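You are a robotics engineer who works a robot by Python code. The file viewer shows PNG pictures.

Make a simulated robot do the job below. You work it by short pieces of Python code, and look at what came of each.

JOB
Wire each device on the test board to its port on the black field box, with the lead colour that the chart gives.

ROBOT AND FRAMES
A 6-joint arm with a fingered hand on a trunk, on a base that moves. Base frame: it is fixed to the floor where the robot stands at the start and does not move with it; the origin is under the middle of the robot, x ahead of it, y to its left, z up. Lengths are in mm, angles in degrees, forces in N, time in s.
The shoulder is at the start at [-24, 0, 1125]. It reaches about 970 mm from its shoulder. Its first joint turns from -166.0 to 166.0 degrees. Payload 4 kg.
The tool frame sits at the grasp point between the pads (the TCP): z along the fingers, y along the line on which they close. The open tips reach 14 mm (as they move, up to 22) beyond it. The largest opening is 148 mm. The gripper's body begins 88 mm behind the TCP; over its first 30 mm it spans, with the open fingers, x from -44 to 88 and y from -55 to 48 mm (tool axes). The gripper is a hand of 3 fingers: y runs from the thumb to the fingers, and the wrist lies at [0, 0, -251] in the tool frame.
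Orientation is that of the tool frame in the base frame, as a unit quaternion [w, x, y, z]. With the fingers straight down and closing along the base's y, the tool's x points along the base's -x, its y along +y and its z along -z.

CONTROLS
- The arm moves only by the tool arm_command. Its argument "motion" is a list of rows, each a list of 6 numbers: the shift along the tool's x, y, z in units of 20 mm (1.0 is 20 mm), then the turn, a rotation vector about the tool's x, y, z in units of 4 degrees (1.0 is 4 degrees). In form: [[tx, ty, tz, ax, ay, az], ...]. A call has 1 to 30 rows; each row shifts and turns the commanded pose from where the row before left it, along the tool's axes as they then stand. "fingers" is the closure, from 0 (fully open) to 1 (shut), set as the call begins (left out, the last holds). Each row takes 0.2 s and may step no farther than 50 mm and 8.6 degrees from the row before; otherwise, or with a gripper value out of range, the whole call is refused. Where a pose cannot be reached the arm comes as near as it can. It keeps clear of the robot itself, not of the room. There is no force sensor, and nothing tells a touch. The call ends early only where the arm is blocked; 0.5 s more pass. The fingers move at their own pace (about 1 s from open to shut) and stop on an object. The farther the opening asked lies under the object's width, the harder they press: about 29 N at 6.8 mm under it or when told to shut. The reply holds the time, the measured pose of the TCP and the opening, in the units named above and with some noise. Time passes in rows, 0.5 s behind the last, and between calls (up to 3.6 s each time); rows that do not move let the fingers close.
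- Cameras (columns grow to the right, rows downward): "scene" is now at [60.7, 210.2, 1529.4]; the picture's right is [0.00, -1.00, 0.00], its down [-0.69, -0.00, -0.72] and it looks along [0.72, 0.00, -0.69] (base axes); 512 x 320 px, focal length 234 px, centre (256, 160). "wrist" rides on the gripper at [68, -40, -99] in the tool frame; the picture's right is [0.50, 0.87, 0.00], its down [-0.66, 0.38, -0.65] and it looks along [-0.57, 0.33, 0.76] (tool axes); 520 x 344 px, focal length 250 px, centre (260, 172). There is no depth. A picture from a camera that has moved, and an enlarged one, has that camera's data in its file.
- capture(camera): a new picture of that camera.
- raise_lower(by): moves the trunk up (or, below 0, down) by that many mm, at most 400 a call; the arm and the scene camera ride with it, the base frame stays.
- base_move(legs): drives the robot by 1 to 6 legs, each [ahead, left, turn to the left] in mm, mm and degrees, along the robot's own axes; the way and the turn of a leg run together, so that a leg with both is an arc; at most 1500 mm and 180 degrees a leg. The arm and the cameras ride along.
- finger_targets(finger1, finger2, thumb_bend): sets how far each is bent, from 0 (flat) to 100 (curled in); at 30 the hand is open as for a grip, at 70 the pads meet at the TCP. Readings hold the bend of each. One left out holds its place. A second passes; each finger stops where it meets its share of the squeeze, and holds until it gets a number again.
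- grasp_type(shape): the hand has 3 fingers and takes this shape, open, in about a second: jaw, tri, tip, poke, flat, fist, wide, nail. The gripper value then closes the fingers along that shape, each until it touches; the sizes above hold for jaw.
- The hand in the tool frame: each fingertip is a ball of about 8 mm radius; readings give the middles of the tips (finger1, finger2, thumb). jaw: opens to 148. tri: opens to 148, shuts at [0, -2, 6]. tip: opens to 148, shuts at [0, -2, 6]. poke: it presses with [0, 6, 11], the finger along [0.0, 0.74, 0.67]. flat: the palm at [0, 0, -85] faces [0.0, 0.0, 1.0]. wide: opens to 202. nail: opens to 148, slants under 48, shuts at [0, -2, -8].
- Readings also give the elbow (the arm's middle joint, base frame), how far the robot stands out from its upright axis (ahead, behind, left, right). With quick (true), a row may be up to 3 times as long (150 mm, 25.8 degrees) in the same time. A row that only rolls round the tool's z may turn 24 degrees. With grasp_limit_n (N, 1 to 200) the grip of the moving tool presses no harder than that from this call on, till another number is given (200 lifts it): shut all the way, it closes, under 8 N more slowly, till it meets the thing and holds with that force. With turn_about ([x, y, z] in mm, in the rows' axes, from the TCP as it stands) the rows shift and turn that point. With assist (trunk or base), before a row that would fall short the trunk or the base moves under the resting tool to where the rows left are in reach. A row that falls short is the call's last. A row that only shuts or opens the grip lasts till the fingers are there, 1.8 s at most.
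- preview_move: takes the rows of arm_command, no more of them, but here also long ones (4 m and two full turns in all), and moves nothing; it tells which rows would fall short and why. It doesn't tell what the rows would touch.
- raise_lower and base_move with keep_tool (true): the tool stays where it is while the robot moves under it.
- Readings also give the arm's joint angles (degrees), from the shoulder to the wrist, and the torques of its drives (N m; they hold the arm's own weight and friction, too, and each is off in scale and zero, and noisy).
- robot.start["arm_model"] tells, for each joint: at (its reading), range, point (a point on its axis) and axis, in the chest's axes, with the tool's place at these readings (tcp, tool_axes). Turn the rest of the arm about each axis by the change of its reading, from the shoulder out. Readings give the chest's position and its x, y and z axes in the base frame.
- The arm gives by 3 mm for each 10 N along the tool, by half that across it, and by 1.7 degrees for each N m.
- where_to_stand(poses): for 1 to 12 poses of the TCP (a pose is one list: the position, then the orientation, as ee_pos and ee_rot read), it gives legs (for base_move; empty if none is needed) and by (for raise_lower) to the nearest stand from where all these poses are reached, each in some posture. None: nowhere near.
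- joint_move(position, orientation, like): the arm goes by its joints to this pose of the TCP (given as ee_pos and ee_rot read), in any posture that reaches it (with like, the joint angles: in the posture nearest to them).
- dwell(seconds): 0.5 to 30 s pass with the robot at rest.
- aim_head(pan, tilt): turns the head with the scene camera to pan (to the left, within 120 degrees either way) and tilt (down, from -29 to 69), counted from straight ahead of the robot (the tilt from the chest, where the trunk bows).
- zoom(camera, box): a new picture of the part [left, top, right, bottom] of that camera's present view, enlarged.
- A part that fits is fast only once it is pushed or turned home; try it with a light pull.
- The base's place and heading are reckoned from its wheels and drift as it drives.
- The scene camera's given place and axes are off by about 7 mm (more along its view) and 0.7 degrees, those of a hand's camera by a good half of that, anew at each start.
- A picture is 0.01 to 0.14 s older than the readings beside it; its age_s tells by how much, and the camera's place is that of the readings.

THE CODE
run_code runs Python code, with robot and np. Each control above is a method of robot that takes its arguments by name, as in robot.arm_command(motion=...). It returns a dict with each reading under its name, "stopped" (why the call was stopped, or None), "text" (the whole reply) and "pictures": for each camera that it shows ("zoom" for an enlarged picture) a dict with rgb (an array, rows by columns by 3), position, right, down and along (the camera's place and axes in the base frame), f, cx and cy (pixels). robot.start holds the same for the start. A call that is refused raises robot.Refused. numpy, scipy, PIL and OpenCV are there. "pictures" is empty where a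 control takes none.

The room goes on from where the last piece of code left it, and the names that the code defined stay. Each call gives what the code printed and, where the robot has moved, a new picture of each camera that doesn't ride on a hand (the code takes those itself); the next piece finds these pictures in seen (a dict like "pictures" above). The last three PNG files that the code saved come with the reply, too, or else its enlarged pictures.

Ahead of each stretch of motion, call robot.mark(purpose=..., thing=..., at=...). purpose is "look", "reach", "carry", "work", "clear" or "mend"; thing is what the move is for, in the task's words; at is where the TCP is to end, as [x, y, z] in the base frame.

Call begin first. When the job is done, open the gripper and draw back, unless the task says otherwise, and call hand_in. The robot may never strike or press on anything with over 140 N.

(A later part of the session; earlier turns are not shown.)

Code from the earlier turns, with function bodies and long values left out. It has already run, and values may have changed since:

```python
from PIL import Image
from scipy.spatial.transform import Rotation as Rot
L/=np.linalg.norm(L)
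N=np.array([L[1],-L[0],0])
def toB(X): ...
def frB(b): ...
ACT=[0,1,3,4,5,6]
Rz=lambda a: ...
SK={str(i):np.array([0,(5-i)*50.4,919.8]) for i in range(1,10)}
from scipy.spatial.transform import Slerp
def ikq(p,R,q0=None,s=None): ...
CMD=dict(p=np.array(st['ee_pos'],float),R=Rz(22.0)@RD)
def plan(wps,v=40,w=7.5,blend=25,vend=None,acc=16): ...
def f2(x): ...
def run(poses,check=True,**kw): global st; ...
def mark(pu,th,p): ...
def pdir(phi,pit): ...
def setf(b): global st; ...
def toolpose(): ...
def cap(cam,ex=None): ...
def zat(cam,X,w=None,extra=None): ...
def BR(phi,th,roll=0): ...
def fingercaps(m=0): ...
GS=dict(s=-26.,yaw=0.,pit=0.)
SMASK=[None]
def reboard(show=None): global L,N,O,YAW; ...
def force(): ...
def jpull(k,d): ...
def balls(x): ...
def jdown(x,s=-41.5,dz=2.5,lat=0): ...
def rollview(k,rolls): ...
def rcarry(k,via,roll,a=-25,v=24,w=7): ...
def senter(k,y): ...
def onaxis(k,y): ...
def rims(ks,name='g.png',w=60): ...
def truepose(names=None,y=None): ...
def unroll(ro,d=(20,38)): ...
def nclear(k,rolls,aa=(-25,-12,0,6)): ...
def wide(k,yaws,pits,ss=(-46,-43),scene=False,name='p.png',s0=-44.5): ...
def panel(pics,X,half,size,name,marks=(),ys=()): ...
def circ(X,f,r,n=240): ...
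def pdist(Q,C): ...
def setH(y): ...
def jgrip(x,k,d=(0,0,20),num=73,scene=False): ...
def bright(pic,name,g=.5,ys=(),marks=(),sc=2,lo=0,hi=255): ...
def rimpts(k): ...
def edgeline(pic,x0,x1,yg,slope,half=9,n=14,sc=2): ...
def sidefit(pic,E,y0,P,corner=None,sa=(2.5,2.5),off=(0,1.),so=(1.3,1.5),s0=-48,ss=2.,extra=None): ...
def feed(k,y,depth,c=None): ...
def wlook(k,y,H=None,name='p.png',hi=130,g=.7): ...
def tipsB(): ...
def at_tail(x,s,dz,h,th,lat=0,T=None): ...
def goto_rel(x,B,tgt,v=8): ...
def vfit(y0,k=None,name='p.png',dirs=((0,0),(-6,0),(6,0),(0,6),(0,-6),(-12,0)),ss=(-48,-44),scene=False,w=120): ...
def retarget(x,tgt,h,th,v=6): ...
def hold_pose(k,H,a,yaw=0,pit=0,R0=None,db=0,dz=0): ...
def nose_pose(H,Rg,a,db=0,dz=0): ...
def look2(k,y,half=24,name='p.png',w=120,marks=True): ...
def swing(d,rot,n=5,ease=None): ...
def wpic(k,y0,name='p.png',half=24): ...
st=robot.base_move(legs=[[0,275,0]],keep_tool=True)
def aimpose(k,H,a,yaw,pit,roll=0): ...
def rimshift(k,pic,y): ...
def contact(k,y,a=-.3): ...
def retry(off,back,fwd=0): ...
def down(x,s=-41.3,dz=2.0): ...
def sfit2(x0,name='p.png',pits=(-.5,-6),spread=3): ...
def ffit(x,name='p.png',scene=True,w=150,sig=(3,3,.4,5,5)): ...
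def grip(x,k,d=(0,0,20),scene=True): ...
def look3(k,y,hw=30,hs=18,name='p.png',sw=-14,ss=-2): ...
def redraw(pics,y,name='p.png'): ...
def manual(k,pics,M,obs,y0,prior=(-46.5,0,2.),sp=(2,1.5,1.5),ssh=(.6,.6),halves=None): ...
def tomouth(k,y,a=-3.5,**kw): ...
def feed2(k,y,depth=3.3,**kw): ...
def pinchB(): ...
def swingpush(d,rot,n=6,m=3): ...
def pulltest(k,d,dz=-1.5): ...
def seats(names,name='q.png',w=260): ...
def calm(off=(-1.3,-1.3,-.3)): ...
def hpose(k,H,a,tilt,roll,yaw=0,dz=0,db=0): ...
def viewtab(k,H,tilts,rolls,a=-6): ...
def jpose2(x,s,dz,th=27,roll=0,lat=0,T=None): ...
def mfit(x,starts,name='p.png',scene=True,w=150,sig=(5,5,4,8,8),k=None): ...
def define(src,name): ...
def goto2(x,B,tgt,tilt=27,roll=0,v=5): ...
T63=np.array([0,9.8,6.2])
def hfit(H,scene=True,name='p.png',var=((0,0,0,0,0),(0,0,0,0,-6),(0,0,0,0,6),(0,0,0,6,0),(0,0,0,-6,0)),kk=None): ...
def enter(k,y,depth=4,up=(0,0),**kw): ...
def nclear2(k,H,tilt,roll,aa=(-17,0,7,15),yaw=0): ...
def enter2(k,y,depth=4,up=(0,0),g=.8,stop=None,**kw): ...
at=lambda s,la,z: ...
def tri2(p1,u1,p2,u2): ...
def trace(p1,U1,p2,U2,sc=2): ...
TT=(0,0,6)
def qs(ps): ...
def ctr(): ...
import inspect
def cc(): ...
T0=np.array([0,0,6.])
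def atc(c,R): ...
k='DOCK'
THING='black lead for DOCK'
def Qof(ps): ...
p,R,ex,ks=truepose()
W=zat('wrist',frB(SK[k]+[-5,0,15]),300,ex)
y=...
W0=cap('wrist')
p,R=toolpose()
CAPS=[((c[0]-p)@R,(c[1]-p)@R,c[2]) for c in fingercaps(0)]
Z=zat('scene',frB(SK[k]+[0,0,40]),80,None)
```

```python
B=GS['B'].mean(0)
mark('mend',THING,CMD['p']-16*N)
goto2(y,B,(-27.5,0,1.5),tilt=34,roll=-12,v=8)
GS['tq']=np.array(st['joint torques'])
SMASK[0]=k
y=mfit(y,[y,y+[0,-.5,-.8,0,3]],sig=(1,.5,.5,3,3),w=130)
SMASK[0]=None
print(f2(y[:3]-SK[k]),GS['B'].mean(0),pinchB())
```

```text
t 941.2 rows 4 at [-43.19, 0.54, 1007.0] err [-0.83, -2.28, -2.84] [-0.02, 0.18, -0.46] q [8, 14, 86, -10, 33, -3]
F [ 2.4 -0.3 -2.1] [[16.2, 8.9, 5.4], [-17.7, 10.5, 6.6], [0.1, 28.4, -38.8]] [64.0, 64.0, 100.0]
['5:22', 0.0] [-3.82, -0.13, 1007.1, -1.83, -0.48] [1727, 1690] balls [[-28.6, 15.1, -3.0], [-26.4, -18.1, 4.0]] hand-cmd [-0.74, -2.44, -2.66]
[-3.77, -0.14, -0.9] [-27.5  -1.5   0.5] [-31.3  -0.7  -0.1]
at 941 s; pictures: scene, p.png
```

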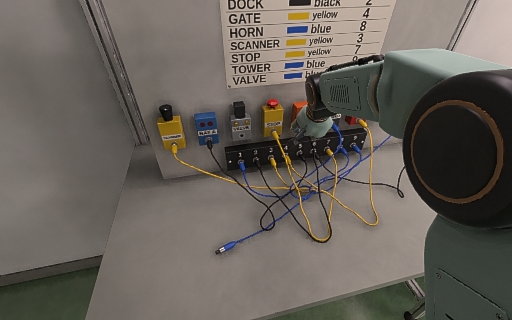

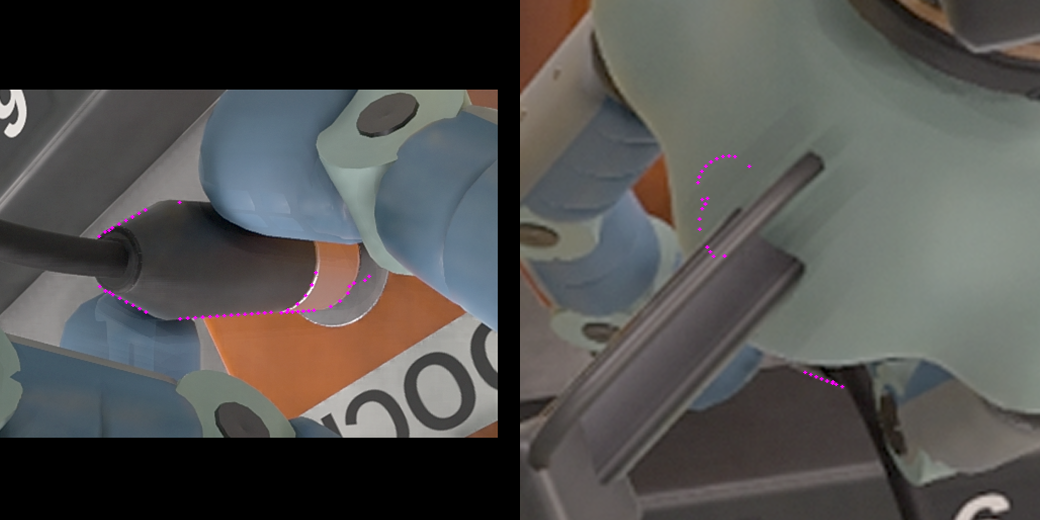

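```python
mark('work',THING,CMD['p']+22*N)
run(plan([(CMD['p']+1.2*L+[0,0,1.4],CMD['R'])],v=5))
setf([66.5,66.5,None]);print(force())
SMASK[0]=k
y=mfit(y,[y,y+[0,-.5,-.8,0,3]],sig=(1,.5,.5,3,3),w=130)
SMASK[0]=None
print(f2(y[:3]-SK[k]),GS['B'].mean(0),pinchB())
```

```text
t 941.7 rows 1 at [-43.52, 1.32, 1009.1] err [-0.54, -1.98, -1.56] [-0.07, 0.25, -0.45] q [8, 14, 86, -10, 34, -3]
bend [66.0, 66.0, 100.0] tips [[14.2, 7.9, 5.1], [-12.9, 7.5, 6.6], [0.1, 28.4, -38.8]] 
[-0.9  0.3 -0.4]
['5:22', 0.0] [-3.88, -0.31, 1006.88, -1.55, 1.83] [1302, 1297] balls [[-28.7, 15.4, 0.8], [-28.1, -11.4, 5.0]] hand-cmd [0.05, -1.69, -1.75]
[-3.83, -0.32, -1.12] [-28.4   2.    2.9] [-32.2   2.4   0.9]
at 943 s; pictures: scene, p.png
```

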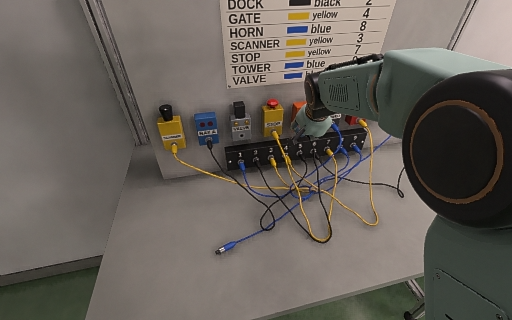

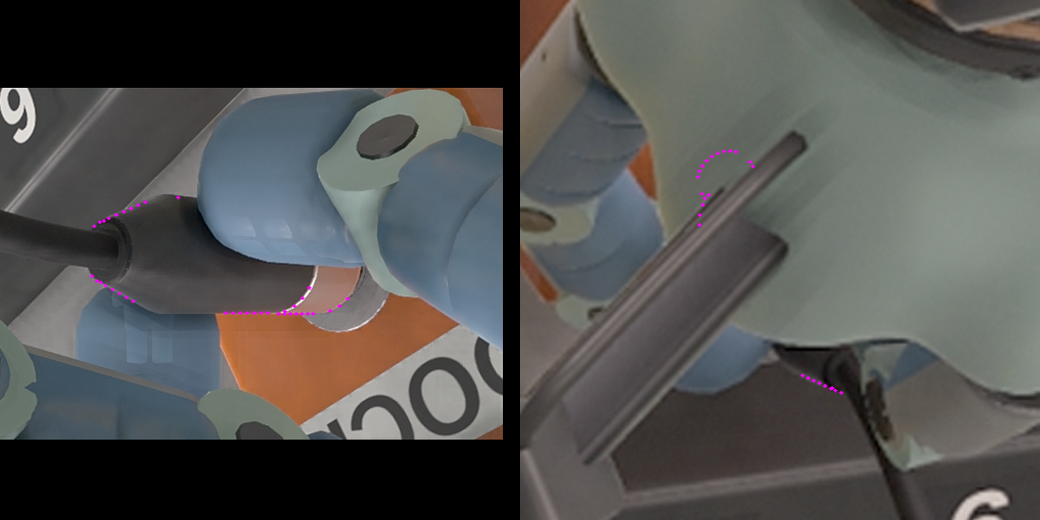

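```python
run(plan([(CMD['p']+3.*N-1.0*L+[0,0,-2.3],CMD['R'])],v=5))
print(force())
SMASK[0]=k
y=mfit(y,[y,y+[0,-.5,-.8,0,3]],sig=(1,.5,.5,3,3),w=130)
SMASK[0]=None
print(f2(y[:3]-SK[k]),GS['B'].mean(0),pinchB())
```

```text
t 943.4 rows 1 at [-39.48, 2.28, 1007.0] err [-0.66, -0.77, -1.61] [-0.08, 0.27, -0.46] q [8, 15, 86, -10, 34, -3]
[ 2.  -0.6  0.1]
['5:22', 0.0] [-3.26, -0.57, 1006.12, -0.73, 4.88] [1518, 1458] balls [[-28.1, 15.5, 0.4], [-28.0, -11.7, 5.2]] hand-cmd [-0.66, -1.01, -1.46]
[-3.21, -0.58, -1.87] [-28.    1.9   2.8] [-31.4   1.7  -1.5]
at 944 s; pictures: scene, p.png
```

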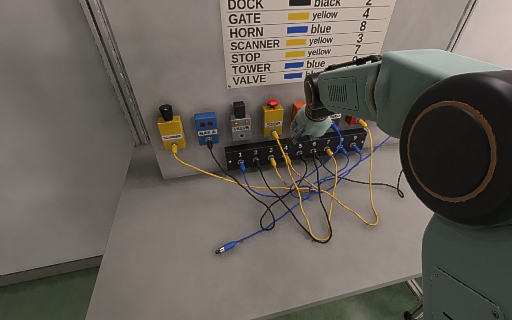

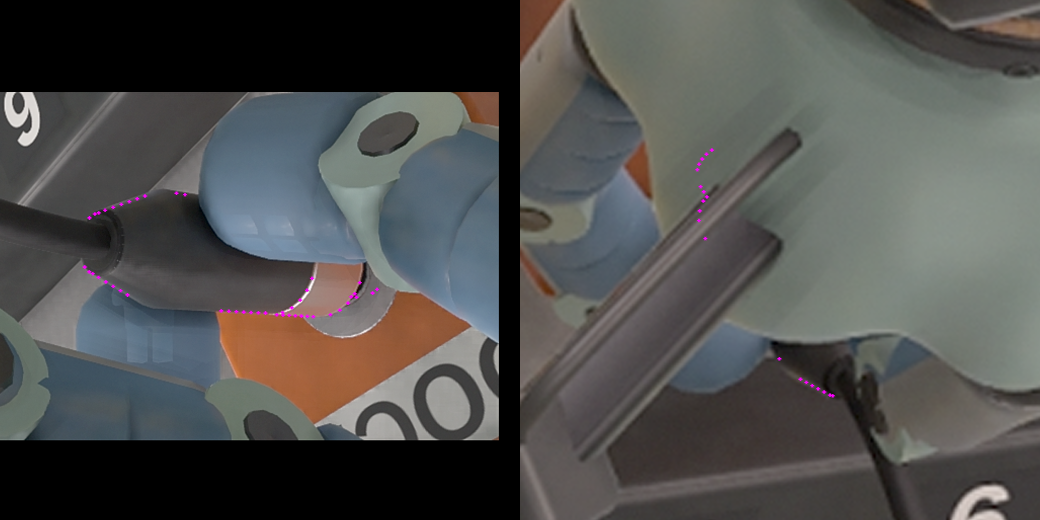

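```python
run(plan([(CMD['p']+.8*N-.6*L+[0,0,-2.2],CMD['R'])],v=5))
print(force(),st['fingertips'])
SMASK[0]=k
y=mfit(y,[y,y+[-1,.8,.8,0,0]],sig=(1,.5,.5,3,3),w=130)
SMASK[0]=None
print(f2(y[:3]-SK[k]),GS['B'].mean(0),pinchB())
```

```text
t 944.2 rows 1 at [-38.59, -0.34, 1005.4] err [-0.13, -2.07, -1.0] [-0.05, 0.24, -0.38] q [8, 15, 85, -10, 33, -3]
[ 0.7 -0.8  0. ] [[14.7, 8.6, 6.5], [-14.2, 9.3, 6.6], [0.1, 28.4, -38.8]]
['5:22', '6:22', 0.02] [-4.62, -0.09, 1006.72, -0.37, 5.63] [1798, 1708] balls [[-23.5, 14.2, -2.1], [-22.7, -14.0, 4.2]] hand-cmd [-0.6, -1.93, -0.88]
[-4.57, -0.1, -1.27] [-23.1   0.1   1. ] [-27.7   0.2  -2.5]
at 944 s; pictures: scene, p.png
```

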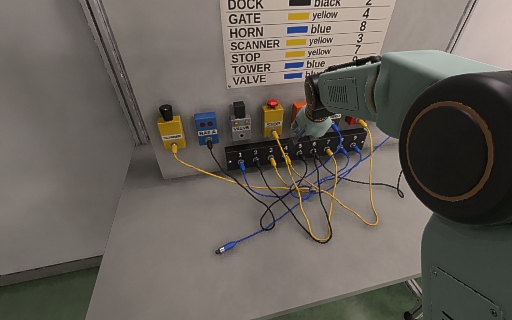

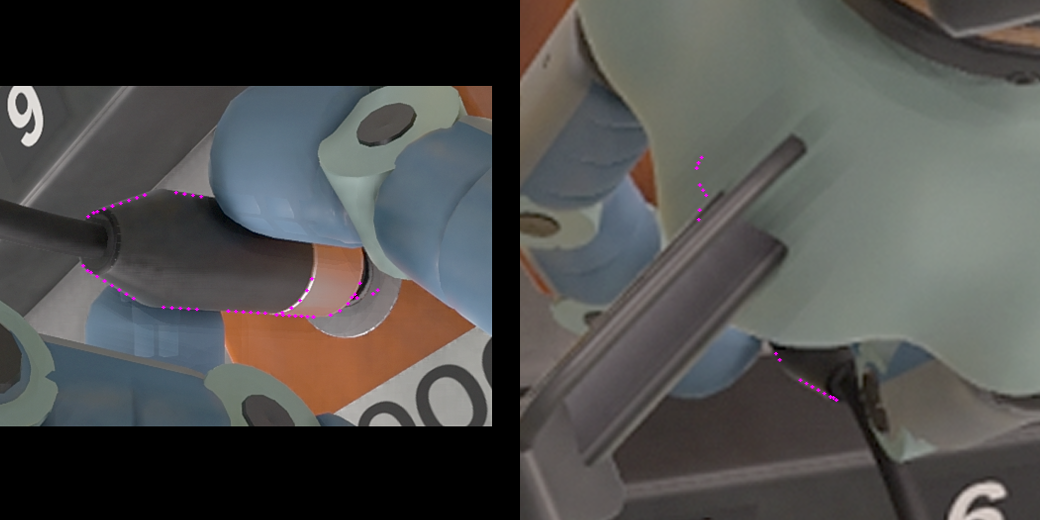

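```python
setf([100,100,None]);print(force())
swingpush((12,0,2.8),(0,0,0),n=4,m=2)
SMASK[0]=k
y=mfit(y,[y,np.r_[SK[k]+[-4.3,0,0],0,0],np.r_[SK[k]+[-2.3,0,0],0,0],np.r_[SK[k]+[-.3,0,0],0,0]],sig=(2,.5,.5,4,4),w=130)
SMASK[0]=None
print(f2(y[:3]-SK[k]),GS['B'].mean(0),pinchB(),toB(fingercaps(0)[-1][1])-SK[k])
```

```text
bend [67.0, 68.0, 100.0] tips [[12.1, 3.2, 6.0], [-12.4, 5.4, 4.8], [0.1, 28.4, -38.8]] 
[-0.5  0.1  0.2]
t 946.4 rows 4 at [-30.88, -0.73, 1006.1] err [-3.52, -2.91, -2.62] [-0.02, 0.46, -0.41] q [8, 17, 83, -9, 35, -3]
[[12.8, 1.3, 4.7], [-12.4, 2.8, 3.4], [0.1, 28.4, -38.8]] [69.0, 69.0, 100.0] F [5.5 0.  1.9]
['5:20', '6:20', 0.02] [-5.27, -0.03, 1007.43, 1.2, 2.37] [1260, 1219, 1205, 882] balls [[-20.5, 12.0, -4.8], [-20.8, -12.2, 2.4]] hand-cmd [-3.56, -2.46, -2.04]
[-5.22, -0.04, -0.57] [-20.6  -0.1  -1.2] [-25.8  -0.6  -2.6] [-27.2   9.4  46. ]
at 946 s; pictures: scene, p.png
```

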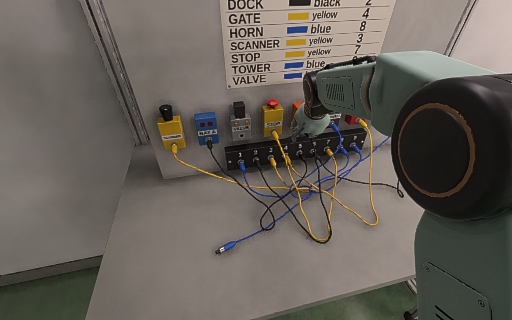

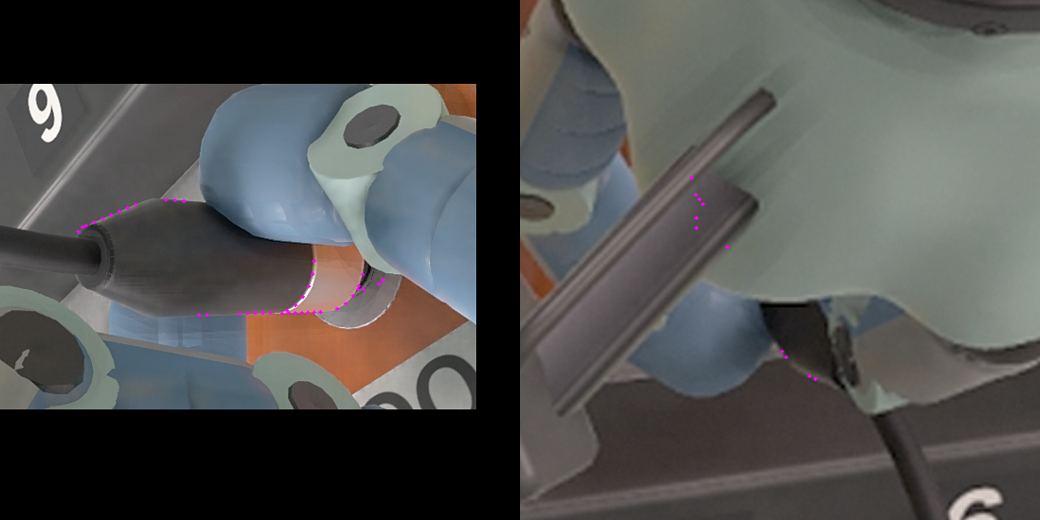

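```python
import types
fs=[n for n,v in globals().items() if isinstance(v,types.FunctionType) and v.__module__==plan.__module__]
print(fs)
print(TT,T63)
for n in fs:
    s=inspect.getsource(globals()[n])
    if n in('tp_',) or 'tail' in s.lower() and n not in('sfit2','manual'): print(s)
W0=cap('wrist');Image.fromarray(np.asarray(W0['rgb'])).resize((1040,688)).save('p.png')
```

```text
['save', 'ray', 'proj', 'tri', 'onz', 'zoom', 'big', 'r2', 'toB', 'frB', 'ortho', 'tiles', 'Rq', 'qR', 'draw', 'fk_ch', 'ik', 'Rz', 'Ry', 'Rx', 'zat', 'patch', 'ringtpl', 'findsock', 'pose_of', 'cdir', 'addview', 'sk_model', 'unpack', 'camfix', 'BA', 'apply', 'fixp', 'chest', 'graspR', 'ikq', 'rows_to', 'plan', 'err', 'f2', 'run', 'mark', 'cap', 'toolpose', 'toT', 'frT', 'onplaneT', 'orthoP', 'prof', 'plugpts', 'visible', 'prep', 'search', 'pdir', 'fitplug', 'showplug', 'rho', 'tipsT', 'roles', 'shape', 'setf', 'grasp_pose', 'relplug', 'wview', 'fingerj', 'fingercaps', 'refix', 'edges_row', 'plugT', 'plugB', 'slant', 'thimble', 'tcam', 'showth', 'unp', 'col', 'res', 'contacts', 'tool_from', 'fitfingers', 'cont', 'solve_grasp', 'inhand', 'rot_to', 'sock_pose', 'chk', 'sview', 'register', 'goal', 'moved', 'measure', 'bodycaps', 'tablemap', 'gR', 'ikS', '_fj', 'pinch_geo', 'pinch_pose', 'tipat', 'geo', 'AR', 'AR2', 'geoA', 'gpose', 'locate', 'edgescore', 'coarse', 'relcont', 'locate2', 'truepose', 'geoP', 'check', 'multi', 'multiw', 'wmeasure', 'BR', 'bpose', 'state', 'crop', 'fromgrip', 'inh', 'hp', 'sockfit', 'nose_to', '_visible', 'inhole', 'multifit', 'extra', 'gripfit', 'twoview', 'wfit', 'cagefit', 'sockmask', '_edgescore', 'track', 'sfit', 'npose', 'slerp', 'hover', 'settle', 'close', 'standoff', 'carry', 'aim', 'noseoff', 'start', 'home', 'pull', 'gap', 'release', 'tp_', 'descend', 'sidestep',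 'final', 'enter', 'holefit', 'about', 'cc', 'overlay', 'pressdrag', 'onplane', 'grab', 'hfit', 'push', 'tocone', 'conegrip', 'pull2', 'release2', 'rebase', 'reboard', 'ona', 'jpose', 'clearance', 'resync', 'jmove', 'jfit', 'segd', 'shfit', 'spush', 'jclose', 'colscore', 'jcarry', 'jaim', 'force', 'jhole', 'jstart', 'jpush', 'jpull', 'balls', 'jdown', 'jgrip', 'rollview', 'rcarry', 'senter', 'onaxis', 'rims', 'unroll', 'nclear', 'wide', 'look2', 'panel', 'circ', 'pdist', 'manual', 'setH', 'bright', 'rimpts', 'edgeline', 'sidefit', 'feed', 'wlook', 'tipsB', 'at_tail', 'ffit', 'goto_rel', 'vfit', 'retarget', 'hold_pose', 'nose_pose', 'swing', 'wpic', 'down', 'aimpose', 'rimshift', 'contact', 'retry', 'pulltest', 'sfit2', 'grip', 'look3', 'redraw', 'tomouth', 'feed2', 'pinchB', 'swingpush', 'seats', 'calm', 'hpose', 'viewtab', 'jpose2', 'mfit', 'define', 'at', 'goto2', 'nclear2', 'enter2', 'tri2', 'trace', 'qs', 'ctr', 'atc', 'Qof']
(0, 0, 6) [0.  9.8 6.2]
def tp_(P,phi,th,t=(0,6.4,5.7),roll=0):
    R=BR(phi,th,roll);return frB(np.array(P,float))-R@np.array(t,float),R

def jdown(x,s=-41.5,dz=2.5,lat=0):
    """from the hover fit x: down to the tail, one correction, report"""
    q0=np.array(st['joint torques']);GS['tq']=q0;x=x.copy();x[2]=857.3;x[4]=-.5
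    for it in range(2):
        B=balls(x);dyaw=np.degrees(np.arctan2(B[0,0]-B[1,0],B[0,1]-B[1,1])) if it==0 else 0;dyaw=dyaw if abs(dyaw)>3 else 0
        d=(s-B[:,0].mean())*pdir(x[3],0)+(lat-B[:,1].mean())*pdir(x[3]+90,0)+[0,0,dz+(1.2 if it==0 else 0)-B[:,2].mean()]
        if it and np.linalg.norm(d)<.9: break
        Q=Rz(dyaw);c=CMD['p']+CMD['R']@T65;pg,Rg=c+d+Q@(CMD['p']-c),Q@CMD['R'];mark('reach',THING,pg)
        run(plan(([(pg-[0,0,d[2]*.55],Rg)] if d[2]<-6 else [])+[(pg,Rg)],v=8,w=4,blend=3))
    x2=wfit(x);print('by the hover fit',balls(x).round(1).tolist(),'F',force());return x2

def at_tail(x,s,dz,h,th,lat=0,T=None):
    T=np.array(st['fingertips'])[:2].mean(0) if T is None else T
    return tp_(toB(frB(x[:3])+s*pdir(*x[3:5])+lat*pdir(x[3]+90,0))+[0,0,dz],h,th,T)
at 946 s; pictures: p.png
```

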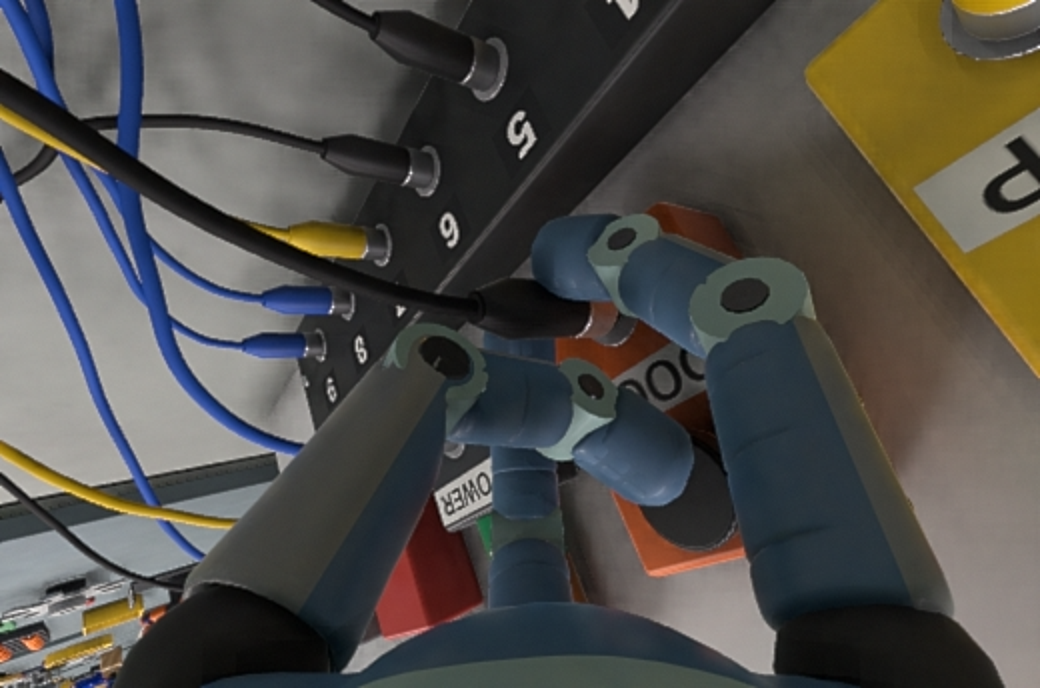

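```python
Image.open('p.png').resize((260,172)).save('p.png')
```

```text
at 946 s; pictures: p.png
```

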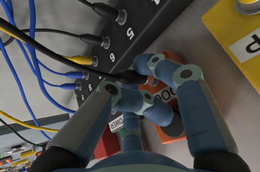

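```python
mark('mend',THING,CMD['p']-26*N)
run(plan([(CMD['p']-4.*N,CMD['R'])],v=5));print(force())
setf([64,64,None]);print(force())
SMASK[0]=k
y=mfit(y,[y,np.r_[SK[k]+[-4.5,0,-.5],0,3],np.r_[SK[k]+[-6,0,-.8],0,5]],sig=(2,.5,.5,4,4),w=130,name='q.png')
SMASK[0]=None
print(f2(y[:3]-SK[k]),GS['B'].mean(0),pinchB())
B=GS['B'].mean(0)
goto2(y,B,(-41,0,1.5),tilt=24,roll=-12,v=10)
GS['tq']=np.array(st['joint torques'])
SMASK[0]=k
y=mfit(y,[y,np.r_[SK[k]+[-4.5,0,-.5],0,3],np.r_[SK[k]+[-6,0,-.8],0,5]],sig=(2,.5,.5,4,4),w=130)
SMASK[0]=None
print(f2(y[:3]-SK[k]),GS['B'].mean(0),pinchB())
```

```text
t 946.9 rows 1 at [-31.36, 0.75, 1007.2] err [-0.69, -1.66, -2.14] [-0.06, 0.22, -0.38] q [8, 16, 83, -9, 34, -3]
[1.6 0.  0.9]
bend [64.0, 64.0, 100.0] tips [[16.9, 10.2, 5.7], [-17.1, 9.8, 5.6], [-0.9, 28.4, -37.1]] 
[-0.5  0.2  0.6]
['5:21', '6:21', 0.02] [-5.53, 0.28, 1007.88, 0.18, 0.82] [1982, 1978, 1977] balls [[-13.2, 16.4, -2.2], [-14.4, -16.9, 4.8]] hand-cmd [-0.61, -2.09, -1.57]
[-5.48, 0.28, -0.11] [-13.8  -0.3   1.3] [-19.3  -0.    1. ]
t 949.5 rows 4 at [-58.47, 1.38, 1010.6] err [-0.66, -1.43, -0.76] [-0.11, 0.02, -0.15] q [7, 17, 78, -9, 48, -5]
F [-1.1 -0.   0.7] [[16.9, 10.2, 5.7], [-17.1, 9.8, 5.6], [-0.9, 28.4, -37.1]] [64.0, 64.0, 100.0]
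['5:20', 0.0] [-3.82, -0.53, 1007.25, 1.2, 1.46] [2098, 2072, 2048] balls [[-42.5, 18.6, -0.1], [-43.4, -14.7, 7.0]] hand-cmd [-0.9, -1.78, -0.78]
[-3.77, -0.53, -0.74] [-42.9   1.9   3.5] [-46.8   0.5   1.6]
at 949 s; pictures: scene, q.png, p.png
```

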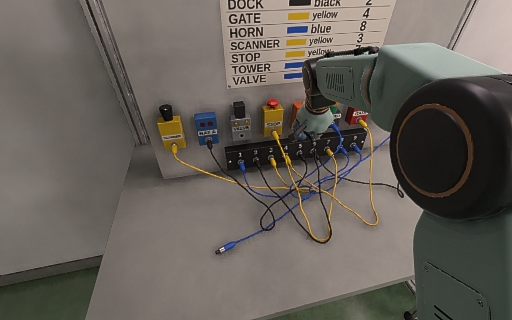

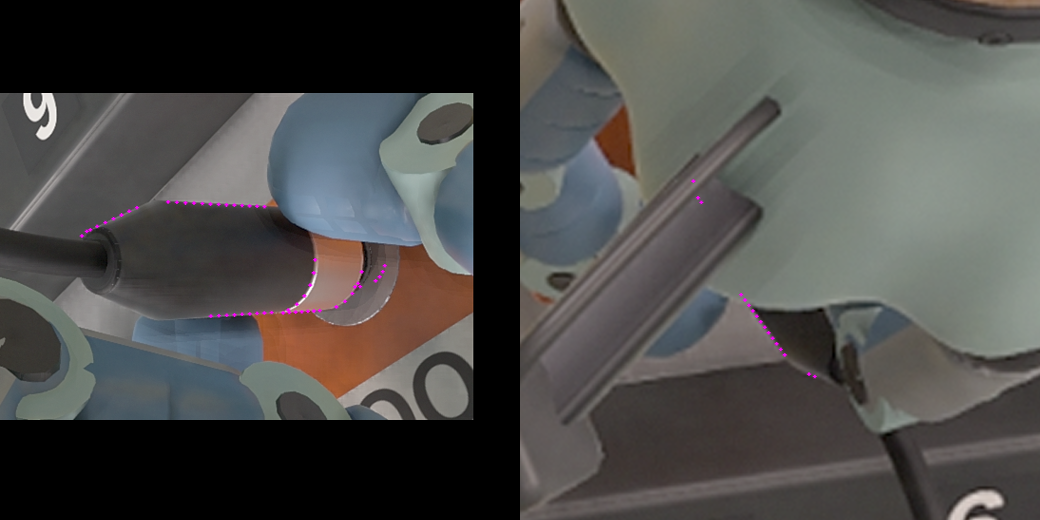

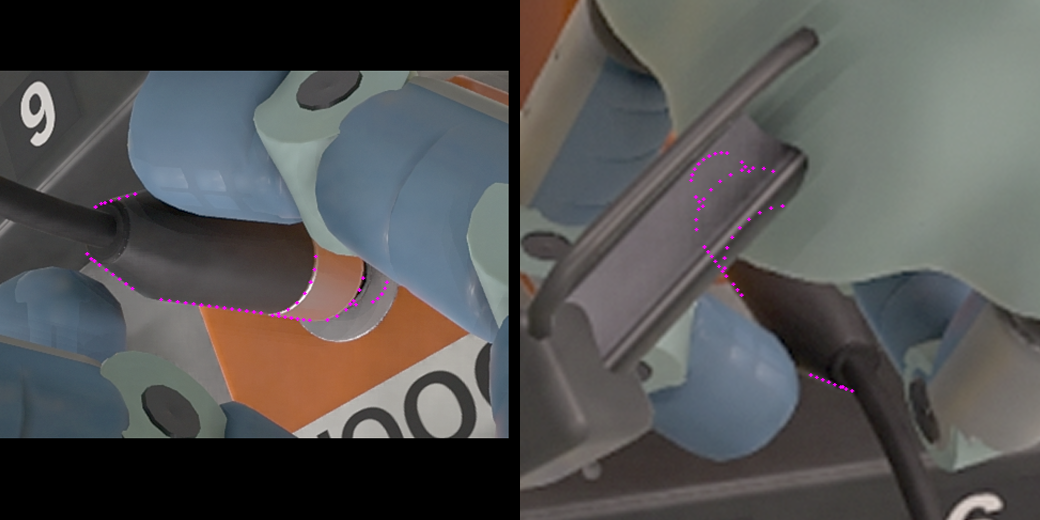

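```python
mark('work',THING,CMD['p']+20*N)
run(plan([(CMD['p']+1.5*N-.9*L+[0,0,-1.3],CMD['R'])],v=5))
setf([68.5,68.5,None]);print(force())
SMASK[0]=k
y=mfit(y,[y,np.r_[SK[k]+[-4.5,0,-.5],0,3],np.r_[SK[k]+[-6,0,-.8],0,5]],sig=(2,.5,.5,4,4),w=130)
SMASK[0]=None
print(f2(y[:3]-SK[k]),GS['B'].mean(0),pinchB())
```

```text
t 950.0 rows 1 at [-57.23, 1.53, 1007.5] err [-0.7, -0.24, -2.11] [-0.11, 0.17, -0.15] q [8, 17, 78, -9, 48, -5]
bend [68.0, 68.0, 100.0] tips [[11.1, 5.1, 6.5], [-9.2, 6.0, 6.1], [-0.9, 28.4, -37.1]] 
[0.2 0.4 0.4]
['5:20', 0.01] [-3.99, -0.88, 1007.26, 2.49, 2.11] [1059, 1039, 1038] balls [[-45.2, 13.3, -3.1], [-45.2, -6.4, 1.9]] hand-cmd [-1.02, -1.31, -1.55]
[-3.94, -0.89, -0.73] [-45.2   3.4  -0.6] [-49.2   0.6  -3. ]
at 951 s; pictures: scene, p.png
```

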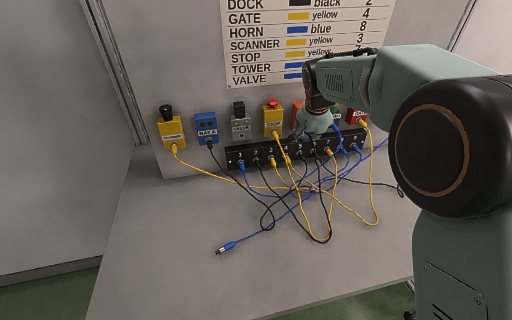

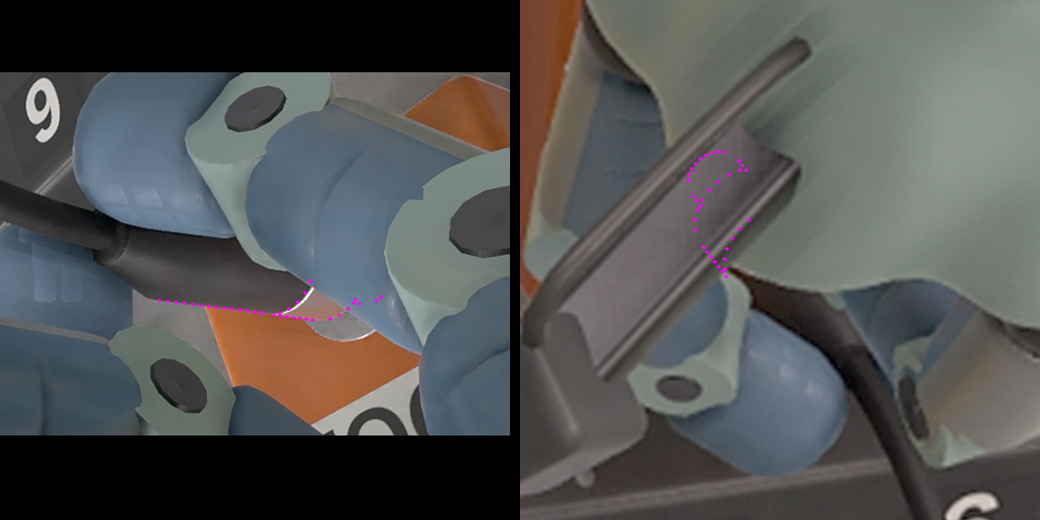

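```python
run(plan([(CMD['p']-.5*L+[0,0,1.7],CMD['R'])],v=5))
setf([100,100,None]);print(force(),pinchB())
_=look3(k,np.r_[SK[k]+[-4.5,0,0],0,0],hw=36,hs=28,sw=-28,ss=-30)
```

```text
t 951.8 rows 1 at [-58.1, -0.38, 1010.3] err [-1.92, -1.25, -0.92] [-0.15, 0.04, -0.16] q [8, 17, 78, -9, 48, -5]
bend [73.0, 73.0, 100.0] tips [[6.5, 1.4, 0.7], [-5.2, 0.3, 1.3], [0.5, 28.3, -41.0]] 
[-2.9  0.1  1.7] [-54.4  -0.3   0.8]
['5:22', 0.0] ring [-4.5, 0.0, 0.0] [0. 0.] nose [6.5, -0.0, 0.0]
at 953 s; pictures: scene, p.png
```

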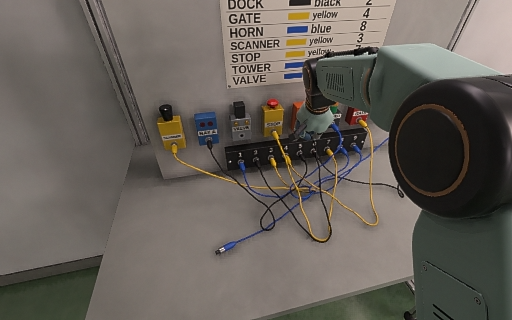

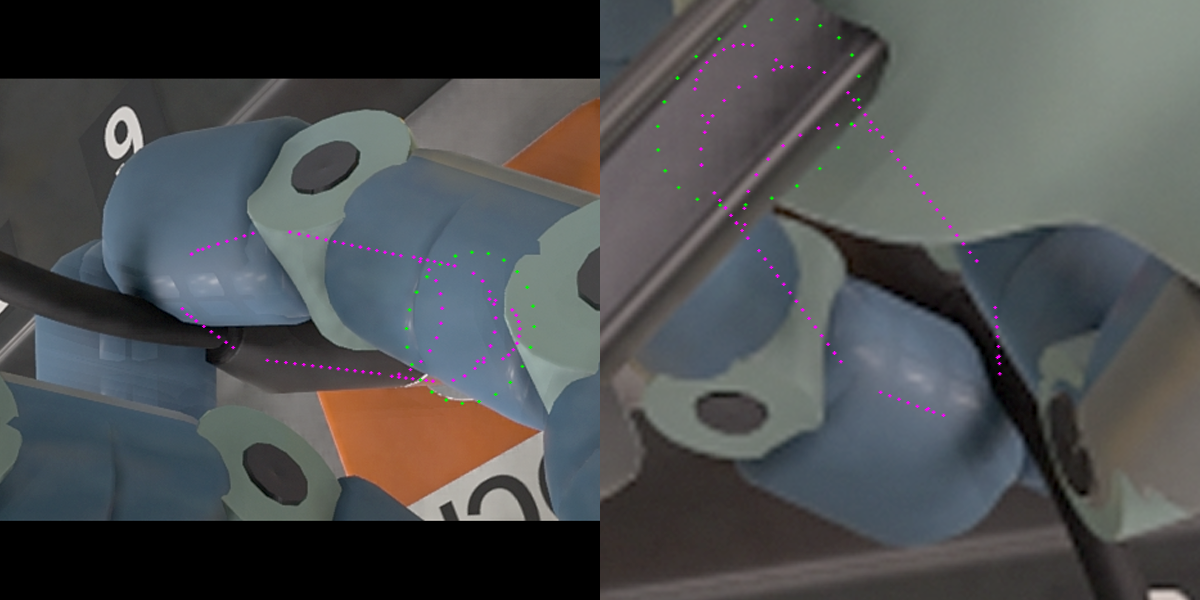

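```python
p,R,ex,ks=truepose()
X=frB(SK[k]+[-52,0,1])
W=zat('wrist',X,130,ex);Z=zat('scene',X,40,None)
def br(q,g=.55,s=(780,516)): return np.array(Image.fromarray((255*(np.asarray(q['rgb'])/255.)**g).astype(np.uint8)).resize(s,Image.LANCZOS))
Image.fromarray(np.hstack([br(W),br(Z,s=(826,516))])).save('p.png')
SMASK[0]=k
y=mfit(y,[np.r_[SK[k]+[-4.5,0,.5],0,-3],np.r_[SK[k]+[-5.5,0,.8],0,-5],np.r_[SK[k]+[-5.5,0,.8],3,-3]],sig=(2,.5,.5,4,4),w=130,name='q.png')
SMASK[0]=None
print(f2(y[:3]-SK[k]),GS['B'].mean(0),pinchB())
```

```text
['5:22', 0.0] [-3.99, 0.12, 1008.47, 3.13, -5.05] [941, 911, 808] balls [[-49.4, 8.2, -4.8], [-51.0, -3.4, -3.4]] hand-cmd [0.27, -1.98, -2.39]
[-3.94, 0.11, 0.47] [-50.2   2.4  -4.1] [-54.4  -0.3   0.8]
at 953 s; pictures: p.png, q.png
```

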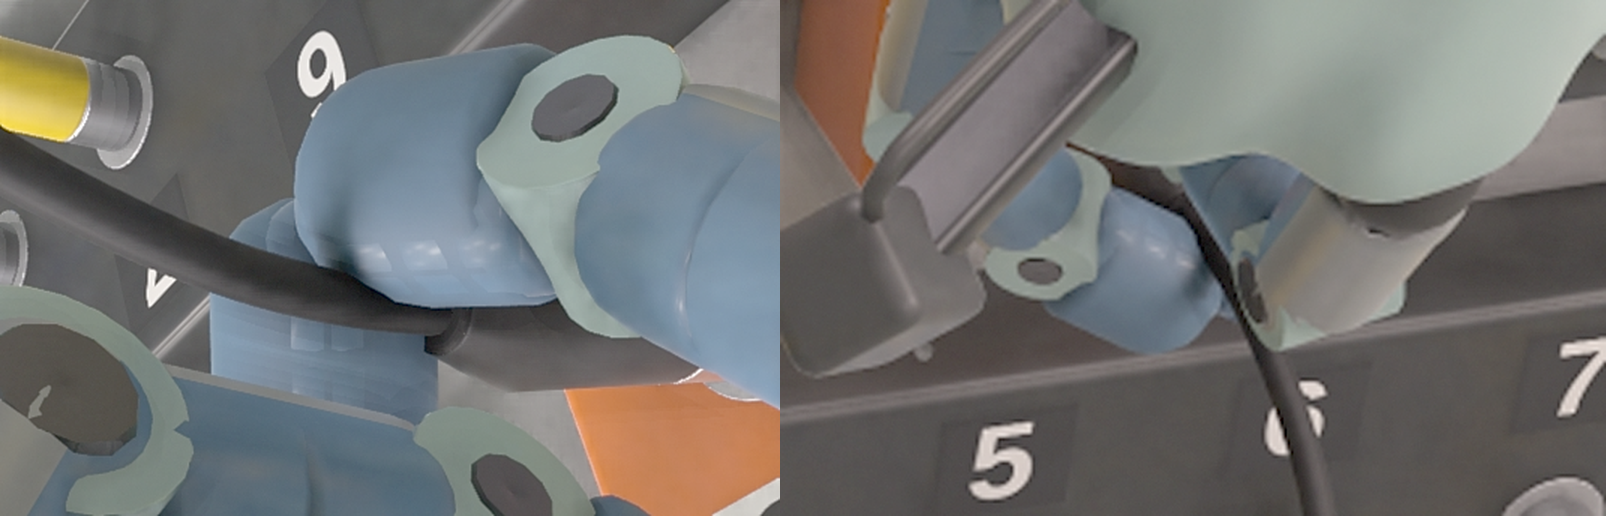

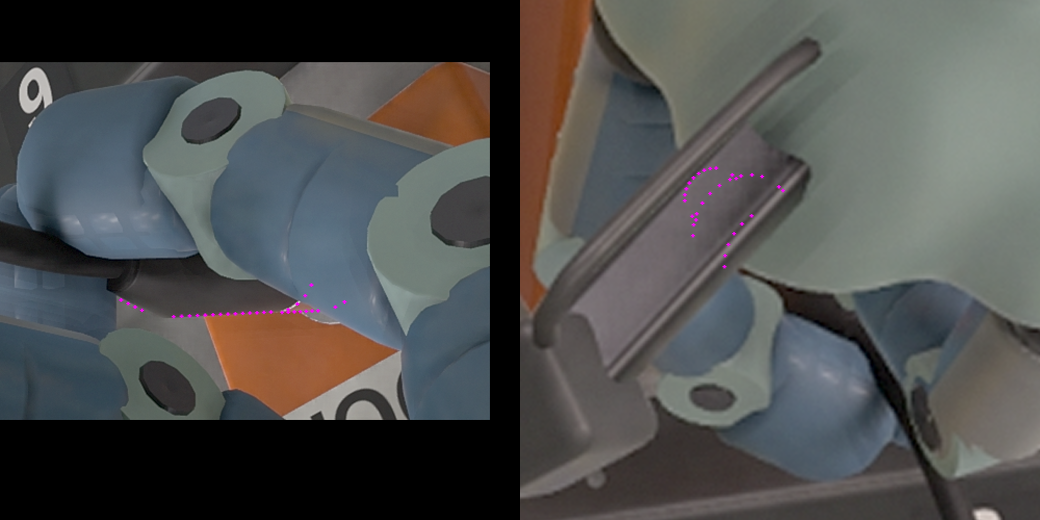

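```python
swingpush((8,0,-4.8),(0,0,0),n=4,m=2)
SMASK[0]=k
y=mfit(y,[np.r_[SK[k]+[-4.5,0,0],0,0],np.r_[SK[k]+[-4.5,0,.4],0,-3],np.r_[SK[k]+[-3,0,0],0,2]],sig=(2,.5,.5,2,4),w=130,name='q.png')
SMASK[0]=None
print(f2(y[:3]-SK[k]),GS['B'].mean(0),pinchB())
_=look3(k,np.r_[SK[k]+[-4.5,0,0],0,0],hw=36,hs=28,sw=-28,ss=-30)
```

```text
t 954.0 rows 4 at [-49.54, 0.28, 1005.9] err [-1.2, -1.41, -1.04] [-0.04, 0.14, -0.18] q [7, 18, 76, -9, 48, -5]
[[4.0, -2.3, -1.6], [-4.5, -3.0, 0.5], [0.5, 28.3, -41.0]] [75.0, 74.0, 100.0] F [2.9 0.6 1.7]
['5:23', 0.0] [-5.42, -0.21, 1008.73, 0.22, -6.66] [622, 615, 284] balls [[-46.1, 4.0, -8.7], [-45.9, -4.7, -9.0]] hand-cmd [-1.6, -1.58, -1.27]
[-5.37, -0.22, 0.73] [-46.   -0.3  -8.8] [-52.1  -0.7  -2.7]
['5:23', 0.0] ring [-4.5, 0.0, 0.0] [0. 0.] nose [6.5, -0.0, 0.0]
at 954 s; pictures: scene, q.png, p.png
```

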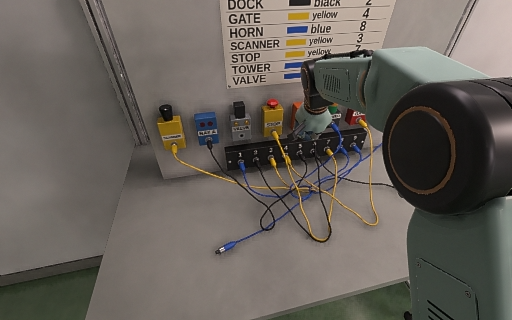

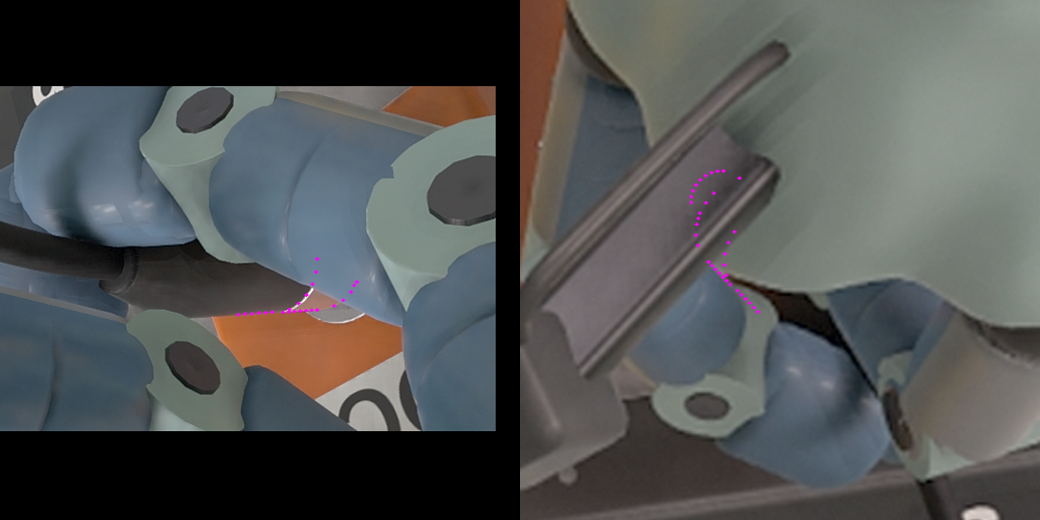

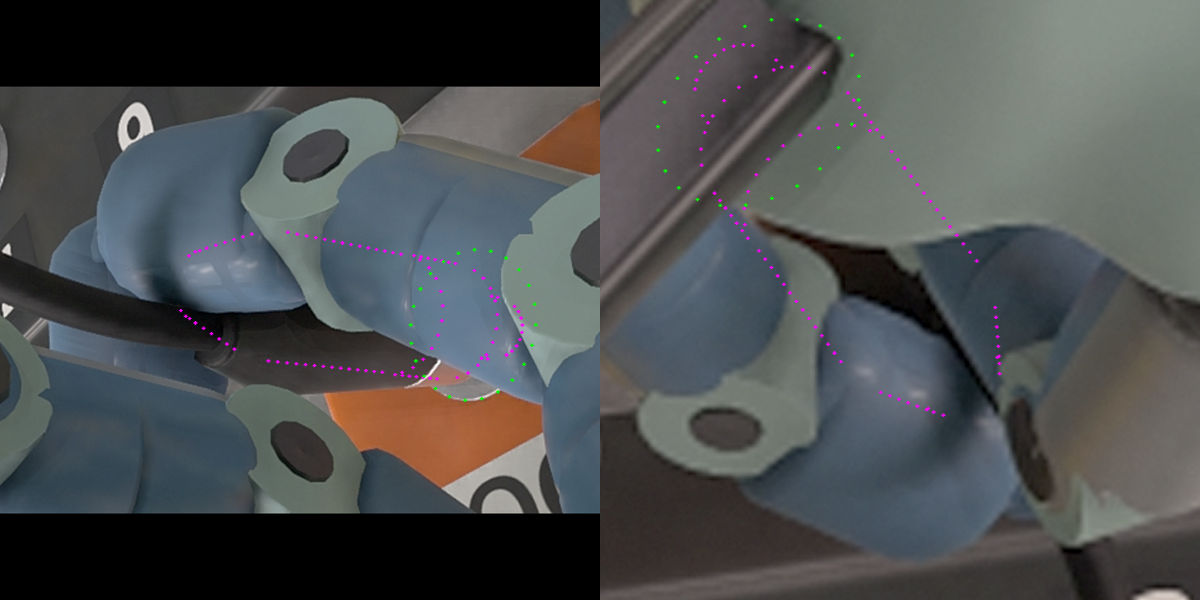

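```python
def ringR(roll=55,pit=6,hd=0): return Rz(hd)@Rot.from_rotvec(L*np.radians(pit)).as_matrix()@BR(0,90,roll)
def ringp(c,R): return frB(SK[k]+np.array(c,float))-R@T0+1.5*L+[0,0,1.3],R
def dense(ps):
    D=[];prev=(CMD['p'],CMD['R'])
    for p,R in ps:
        D+=[((prev[0]+p)/2,Slerp([0,1],Rot.from_matrix([prev[1],R]))(.5).as_matrix()),(p,R)];prev=(p,R)
    return D
Rr=ringR();print((Rr.T@Rz(YAW)).T.round(2))
best=[]
for h1 in np.arange(-14,-5,1.):
  for h2 in np.arange(-14,-5,1.):
    w=[ringp((-54,0,22),CMD['R']),ringp((-64,0,38),BR(h1,40,0)@Rz(10)),ringp((-72,0,38),BR(h2,68,0)@Rz(38)),ringp((-70,0,32),Rr)]
    ps=plan(w,v=30,w=7.5,blend=10);Q=Qof(dense(ps));best.append((np.abs(np.diff(Q[:,3])).max(),h1,h2))
best.sort();print(best[:3]);_,h1,h2=best[0]
w=[ringp((-54,0,22),CMD['R']),ringp((-64,0,38),BR(h1,40,0)@Rz(10)),ringp((-72,0,38),BR(h2,68,0)@Rz(38)),ringp((-70,0,32),Rr)]
ps=plan(w,v=30,w=7.5,blend=10);qs(ps)
Image.open('p.png').resize((260,130)).save('p.png')
```

```text
[[ 0.1  0.1  1. ]
 [ 0.6 -0.8  0. ]
 [ 0.8  0.6 -0.1]]
[(np.float64(7.823129422689567), np.float64(-12.0), np.float64(-14.0)), (np.float64(12.568318641917676), np.float64(-14.0), np.float64(-13.0)), (np.float64(21.77411749527391), np.float64(-11.0), np.float64(-14.0))]
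[[7, 18, 76, -9, 50, -5, 0], [8, 16, 76, -7, 50, -5, 0], [9, 13, 80, -5, 45, -1, 0], [9, 11, 85, -3, 40, 4, 0], [10, 9, 89, -1, 34, 8, 0], [10, 7, 93, 1, 29, 12, 0], [11, 5, 98, 3, 20, 15, 0], [11, 3, 104, 5, 11, 18, 0], [10, 2, 108, 7, 3, 22, 0], [10, 2, 112, 11, -6, 23, 0], [9, 2, 116, 14, -15, 26, 0], [10, 2, 119, 2, -23, 42, 0], [13, 4, 121, -11, -32, 57, 0], [15, 6, 123, -18, -41, 66, 0], [17, 8, 123, -21, -48, 70, 0], [17, 9, 124, -22, -51, 71, 0]]
at 954 s; pictures: p.png
```

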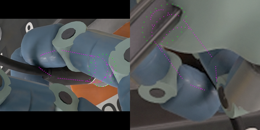

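```python
mark('mend',THING,w[-1][0])
setf([56,56,None])
run(ps)
setf([None,None,56])
print(ctr(),force())
SMASK[0]=k
y=mfit(np.r_[SK[k]+[-4.5,0,-.5],0,3],[np.r_[SK[k]+[-4.5,0,0],0,0],np.r_[SK[k]+[-4.5,0,-.5],0,3],np.r_[SK[k]+[-6,0,-.8],0,5]],sig=(2,.5,.5,4,4),w=130,name='q.png')
SMASK[0]=None
print(f2(y[:3]-SK[k]),'tail',f2(toB(frB(y[:3])-44*pdir(*y[3:5]))-SK[k]))
W0=cap('wrist');Image.fromarray(np.asarray(W0['rgb'])).resize((1040,688)).save('p.png')
```

```text
bend [56.0, 56.0, 100.0] tips [[29.8, 17.0, 6.7], [-28.8, 16.8, 6.2], [-0.3, 28.9, -39.8]] 
t 958.8 rows 16 at [-77.95, 0.89, 1040.5] err [-1.25, -0.68, -1.02] [0.01, 0.05, -0.31] q [17, 9, 124, -22, -51, 71]
bend [56.0, 56.0, 58.0] tips [[29.8, 17.0, 6.7], [-30.4, 17.0, 6.0], [0.3, -21.4, -1.0]] 
[-71.8  -0.1  31.7] [-1.7 -0.9  0.8]
['DOCK:31', 0.01] [-7.55, -0.09, 1006.8, -2.64, 1.91] [3019, 2782, 2642] balls [[-57.8, 0.4, 68.7], [-64.0, -34.4, 20.0]] hand-cmd [-1.82, -1.57, -1.61]
[-7.5, -0.09, -1.2] tail [-51.43, 1.93, -2.66]
at 960 s; pictures: scene, q.png, p.png
```

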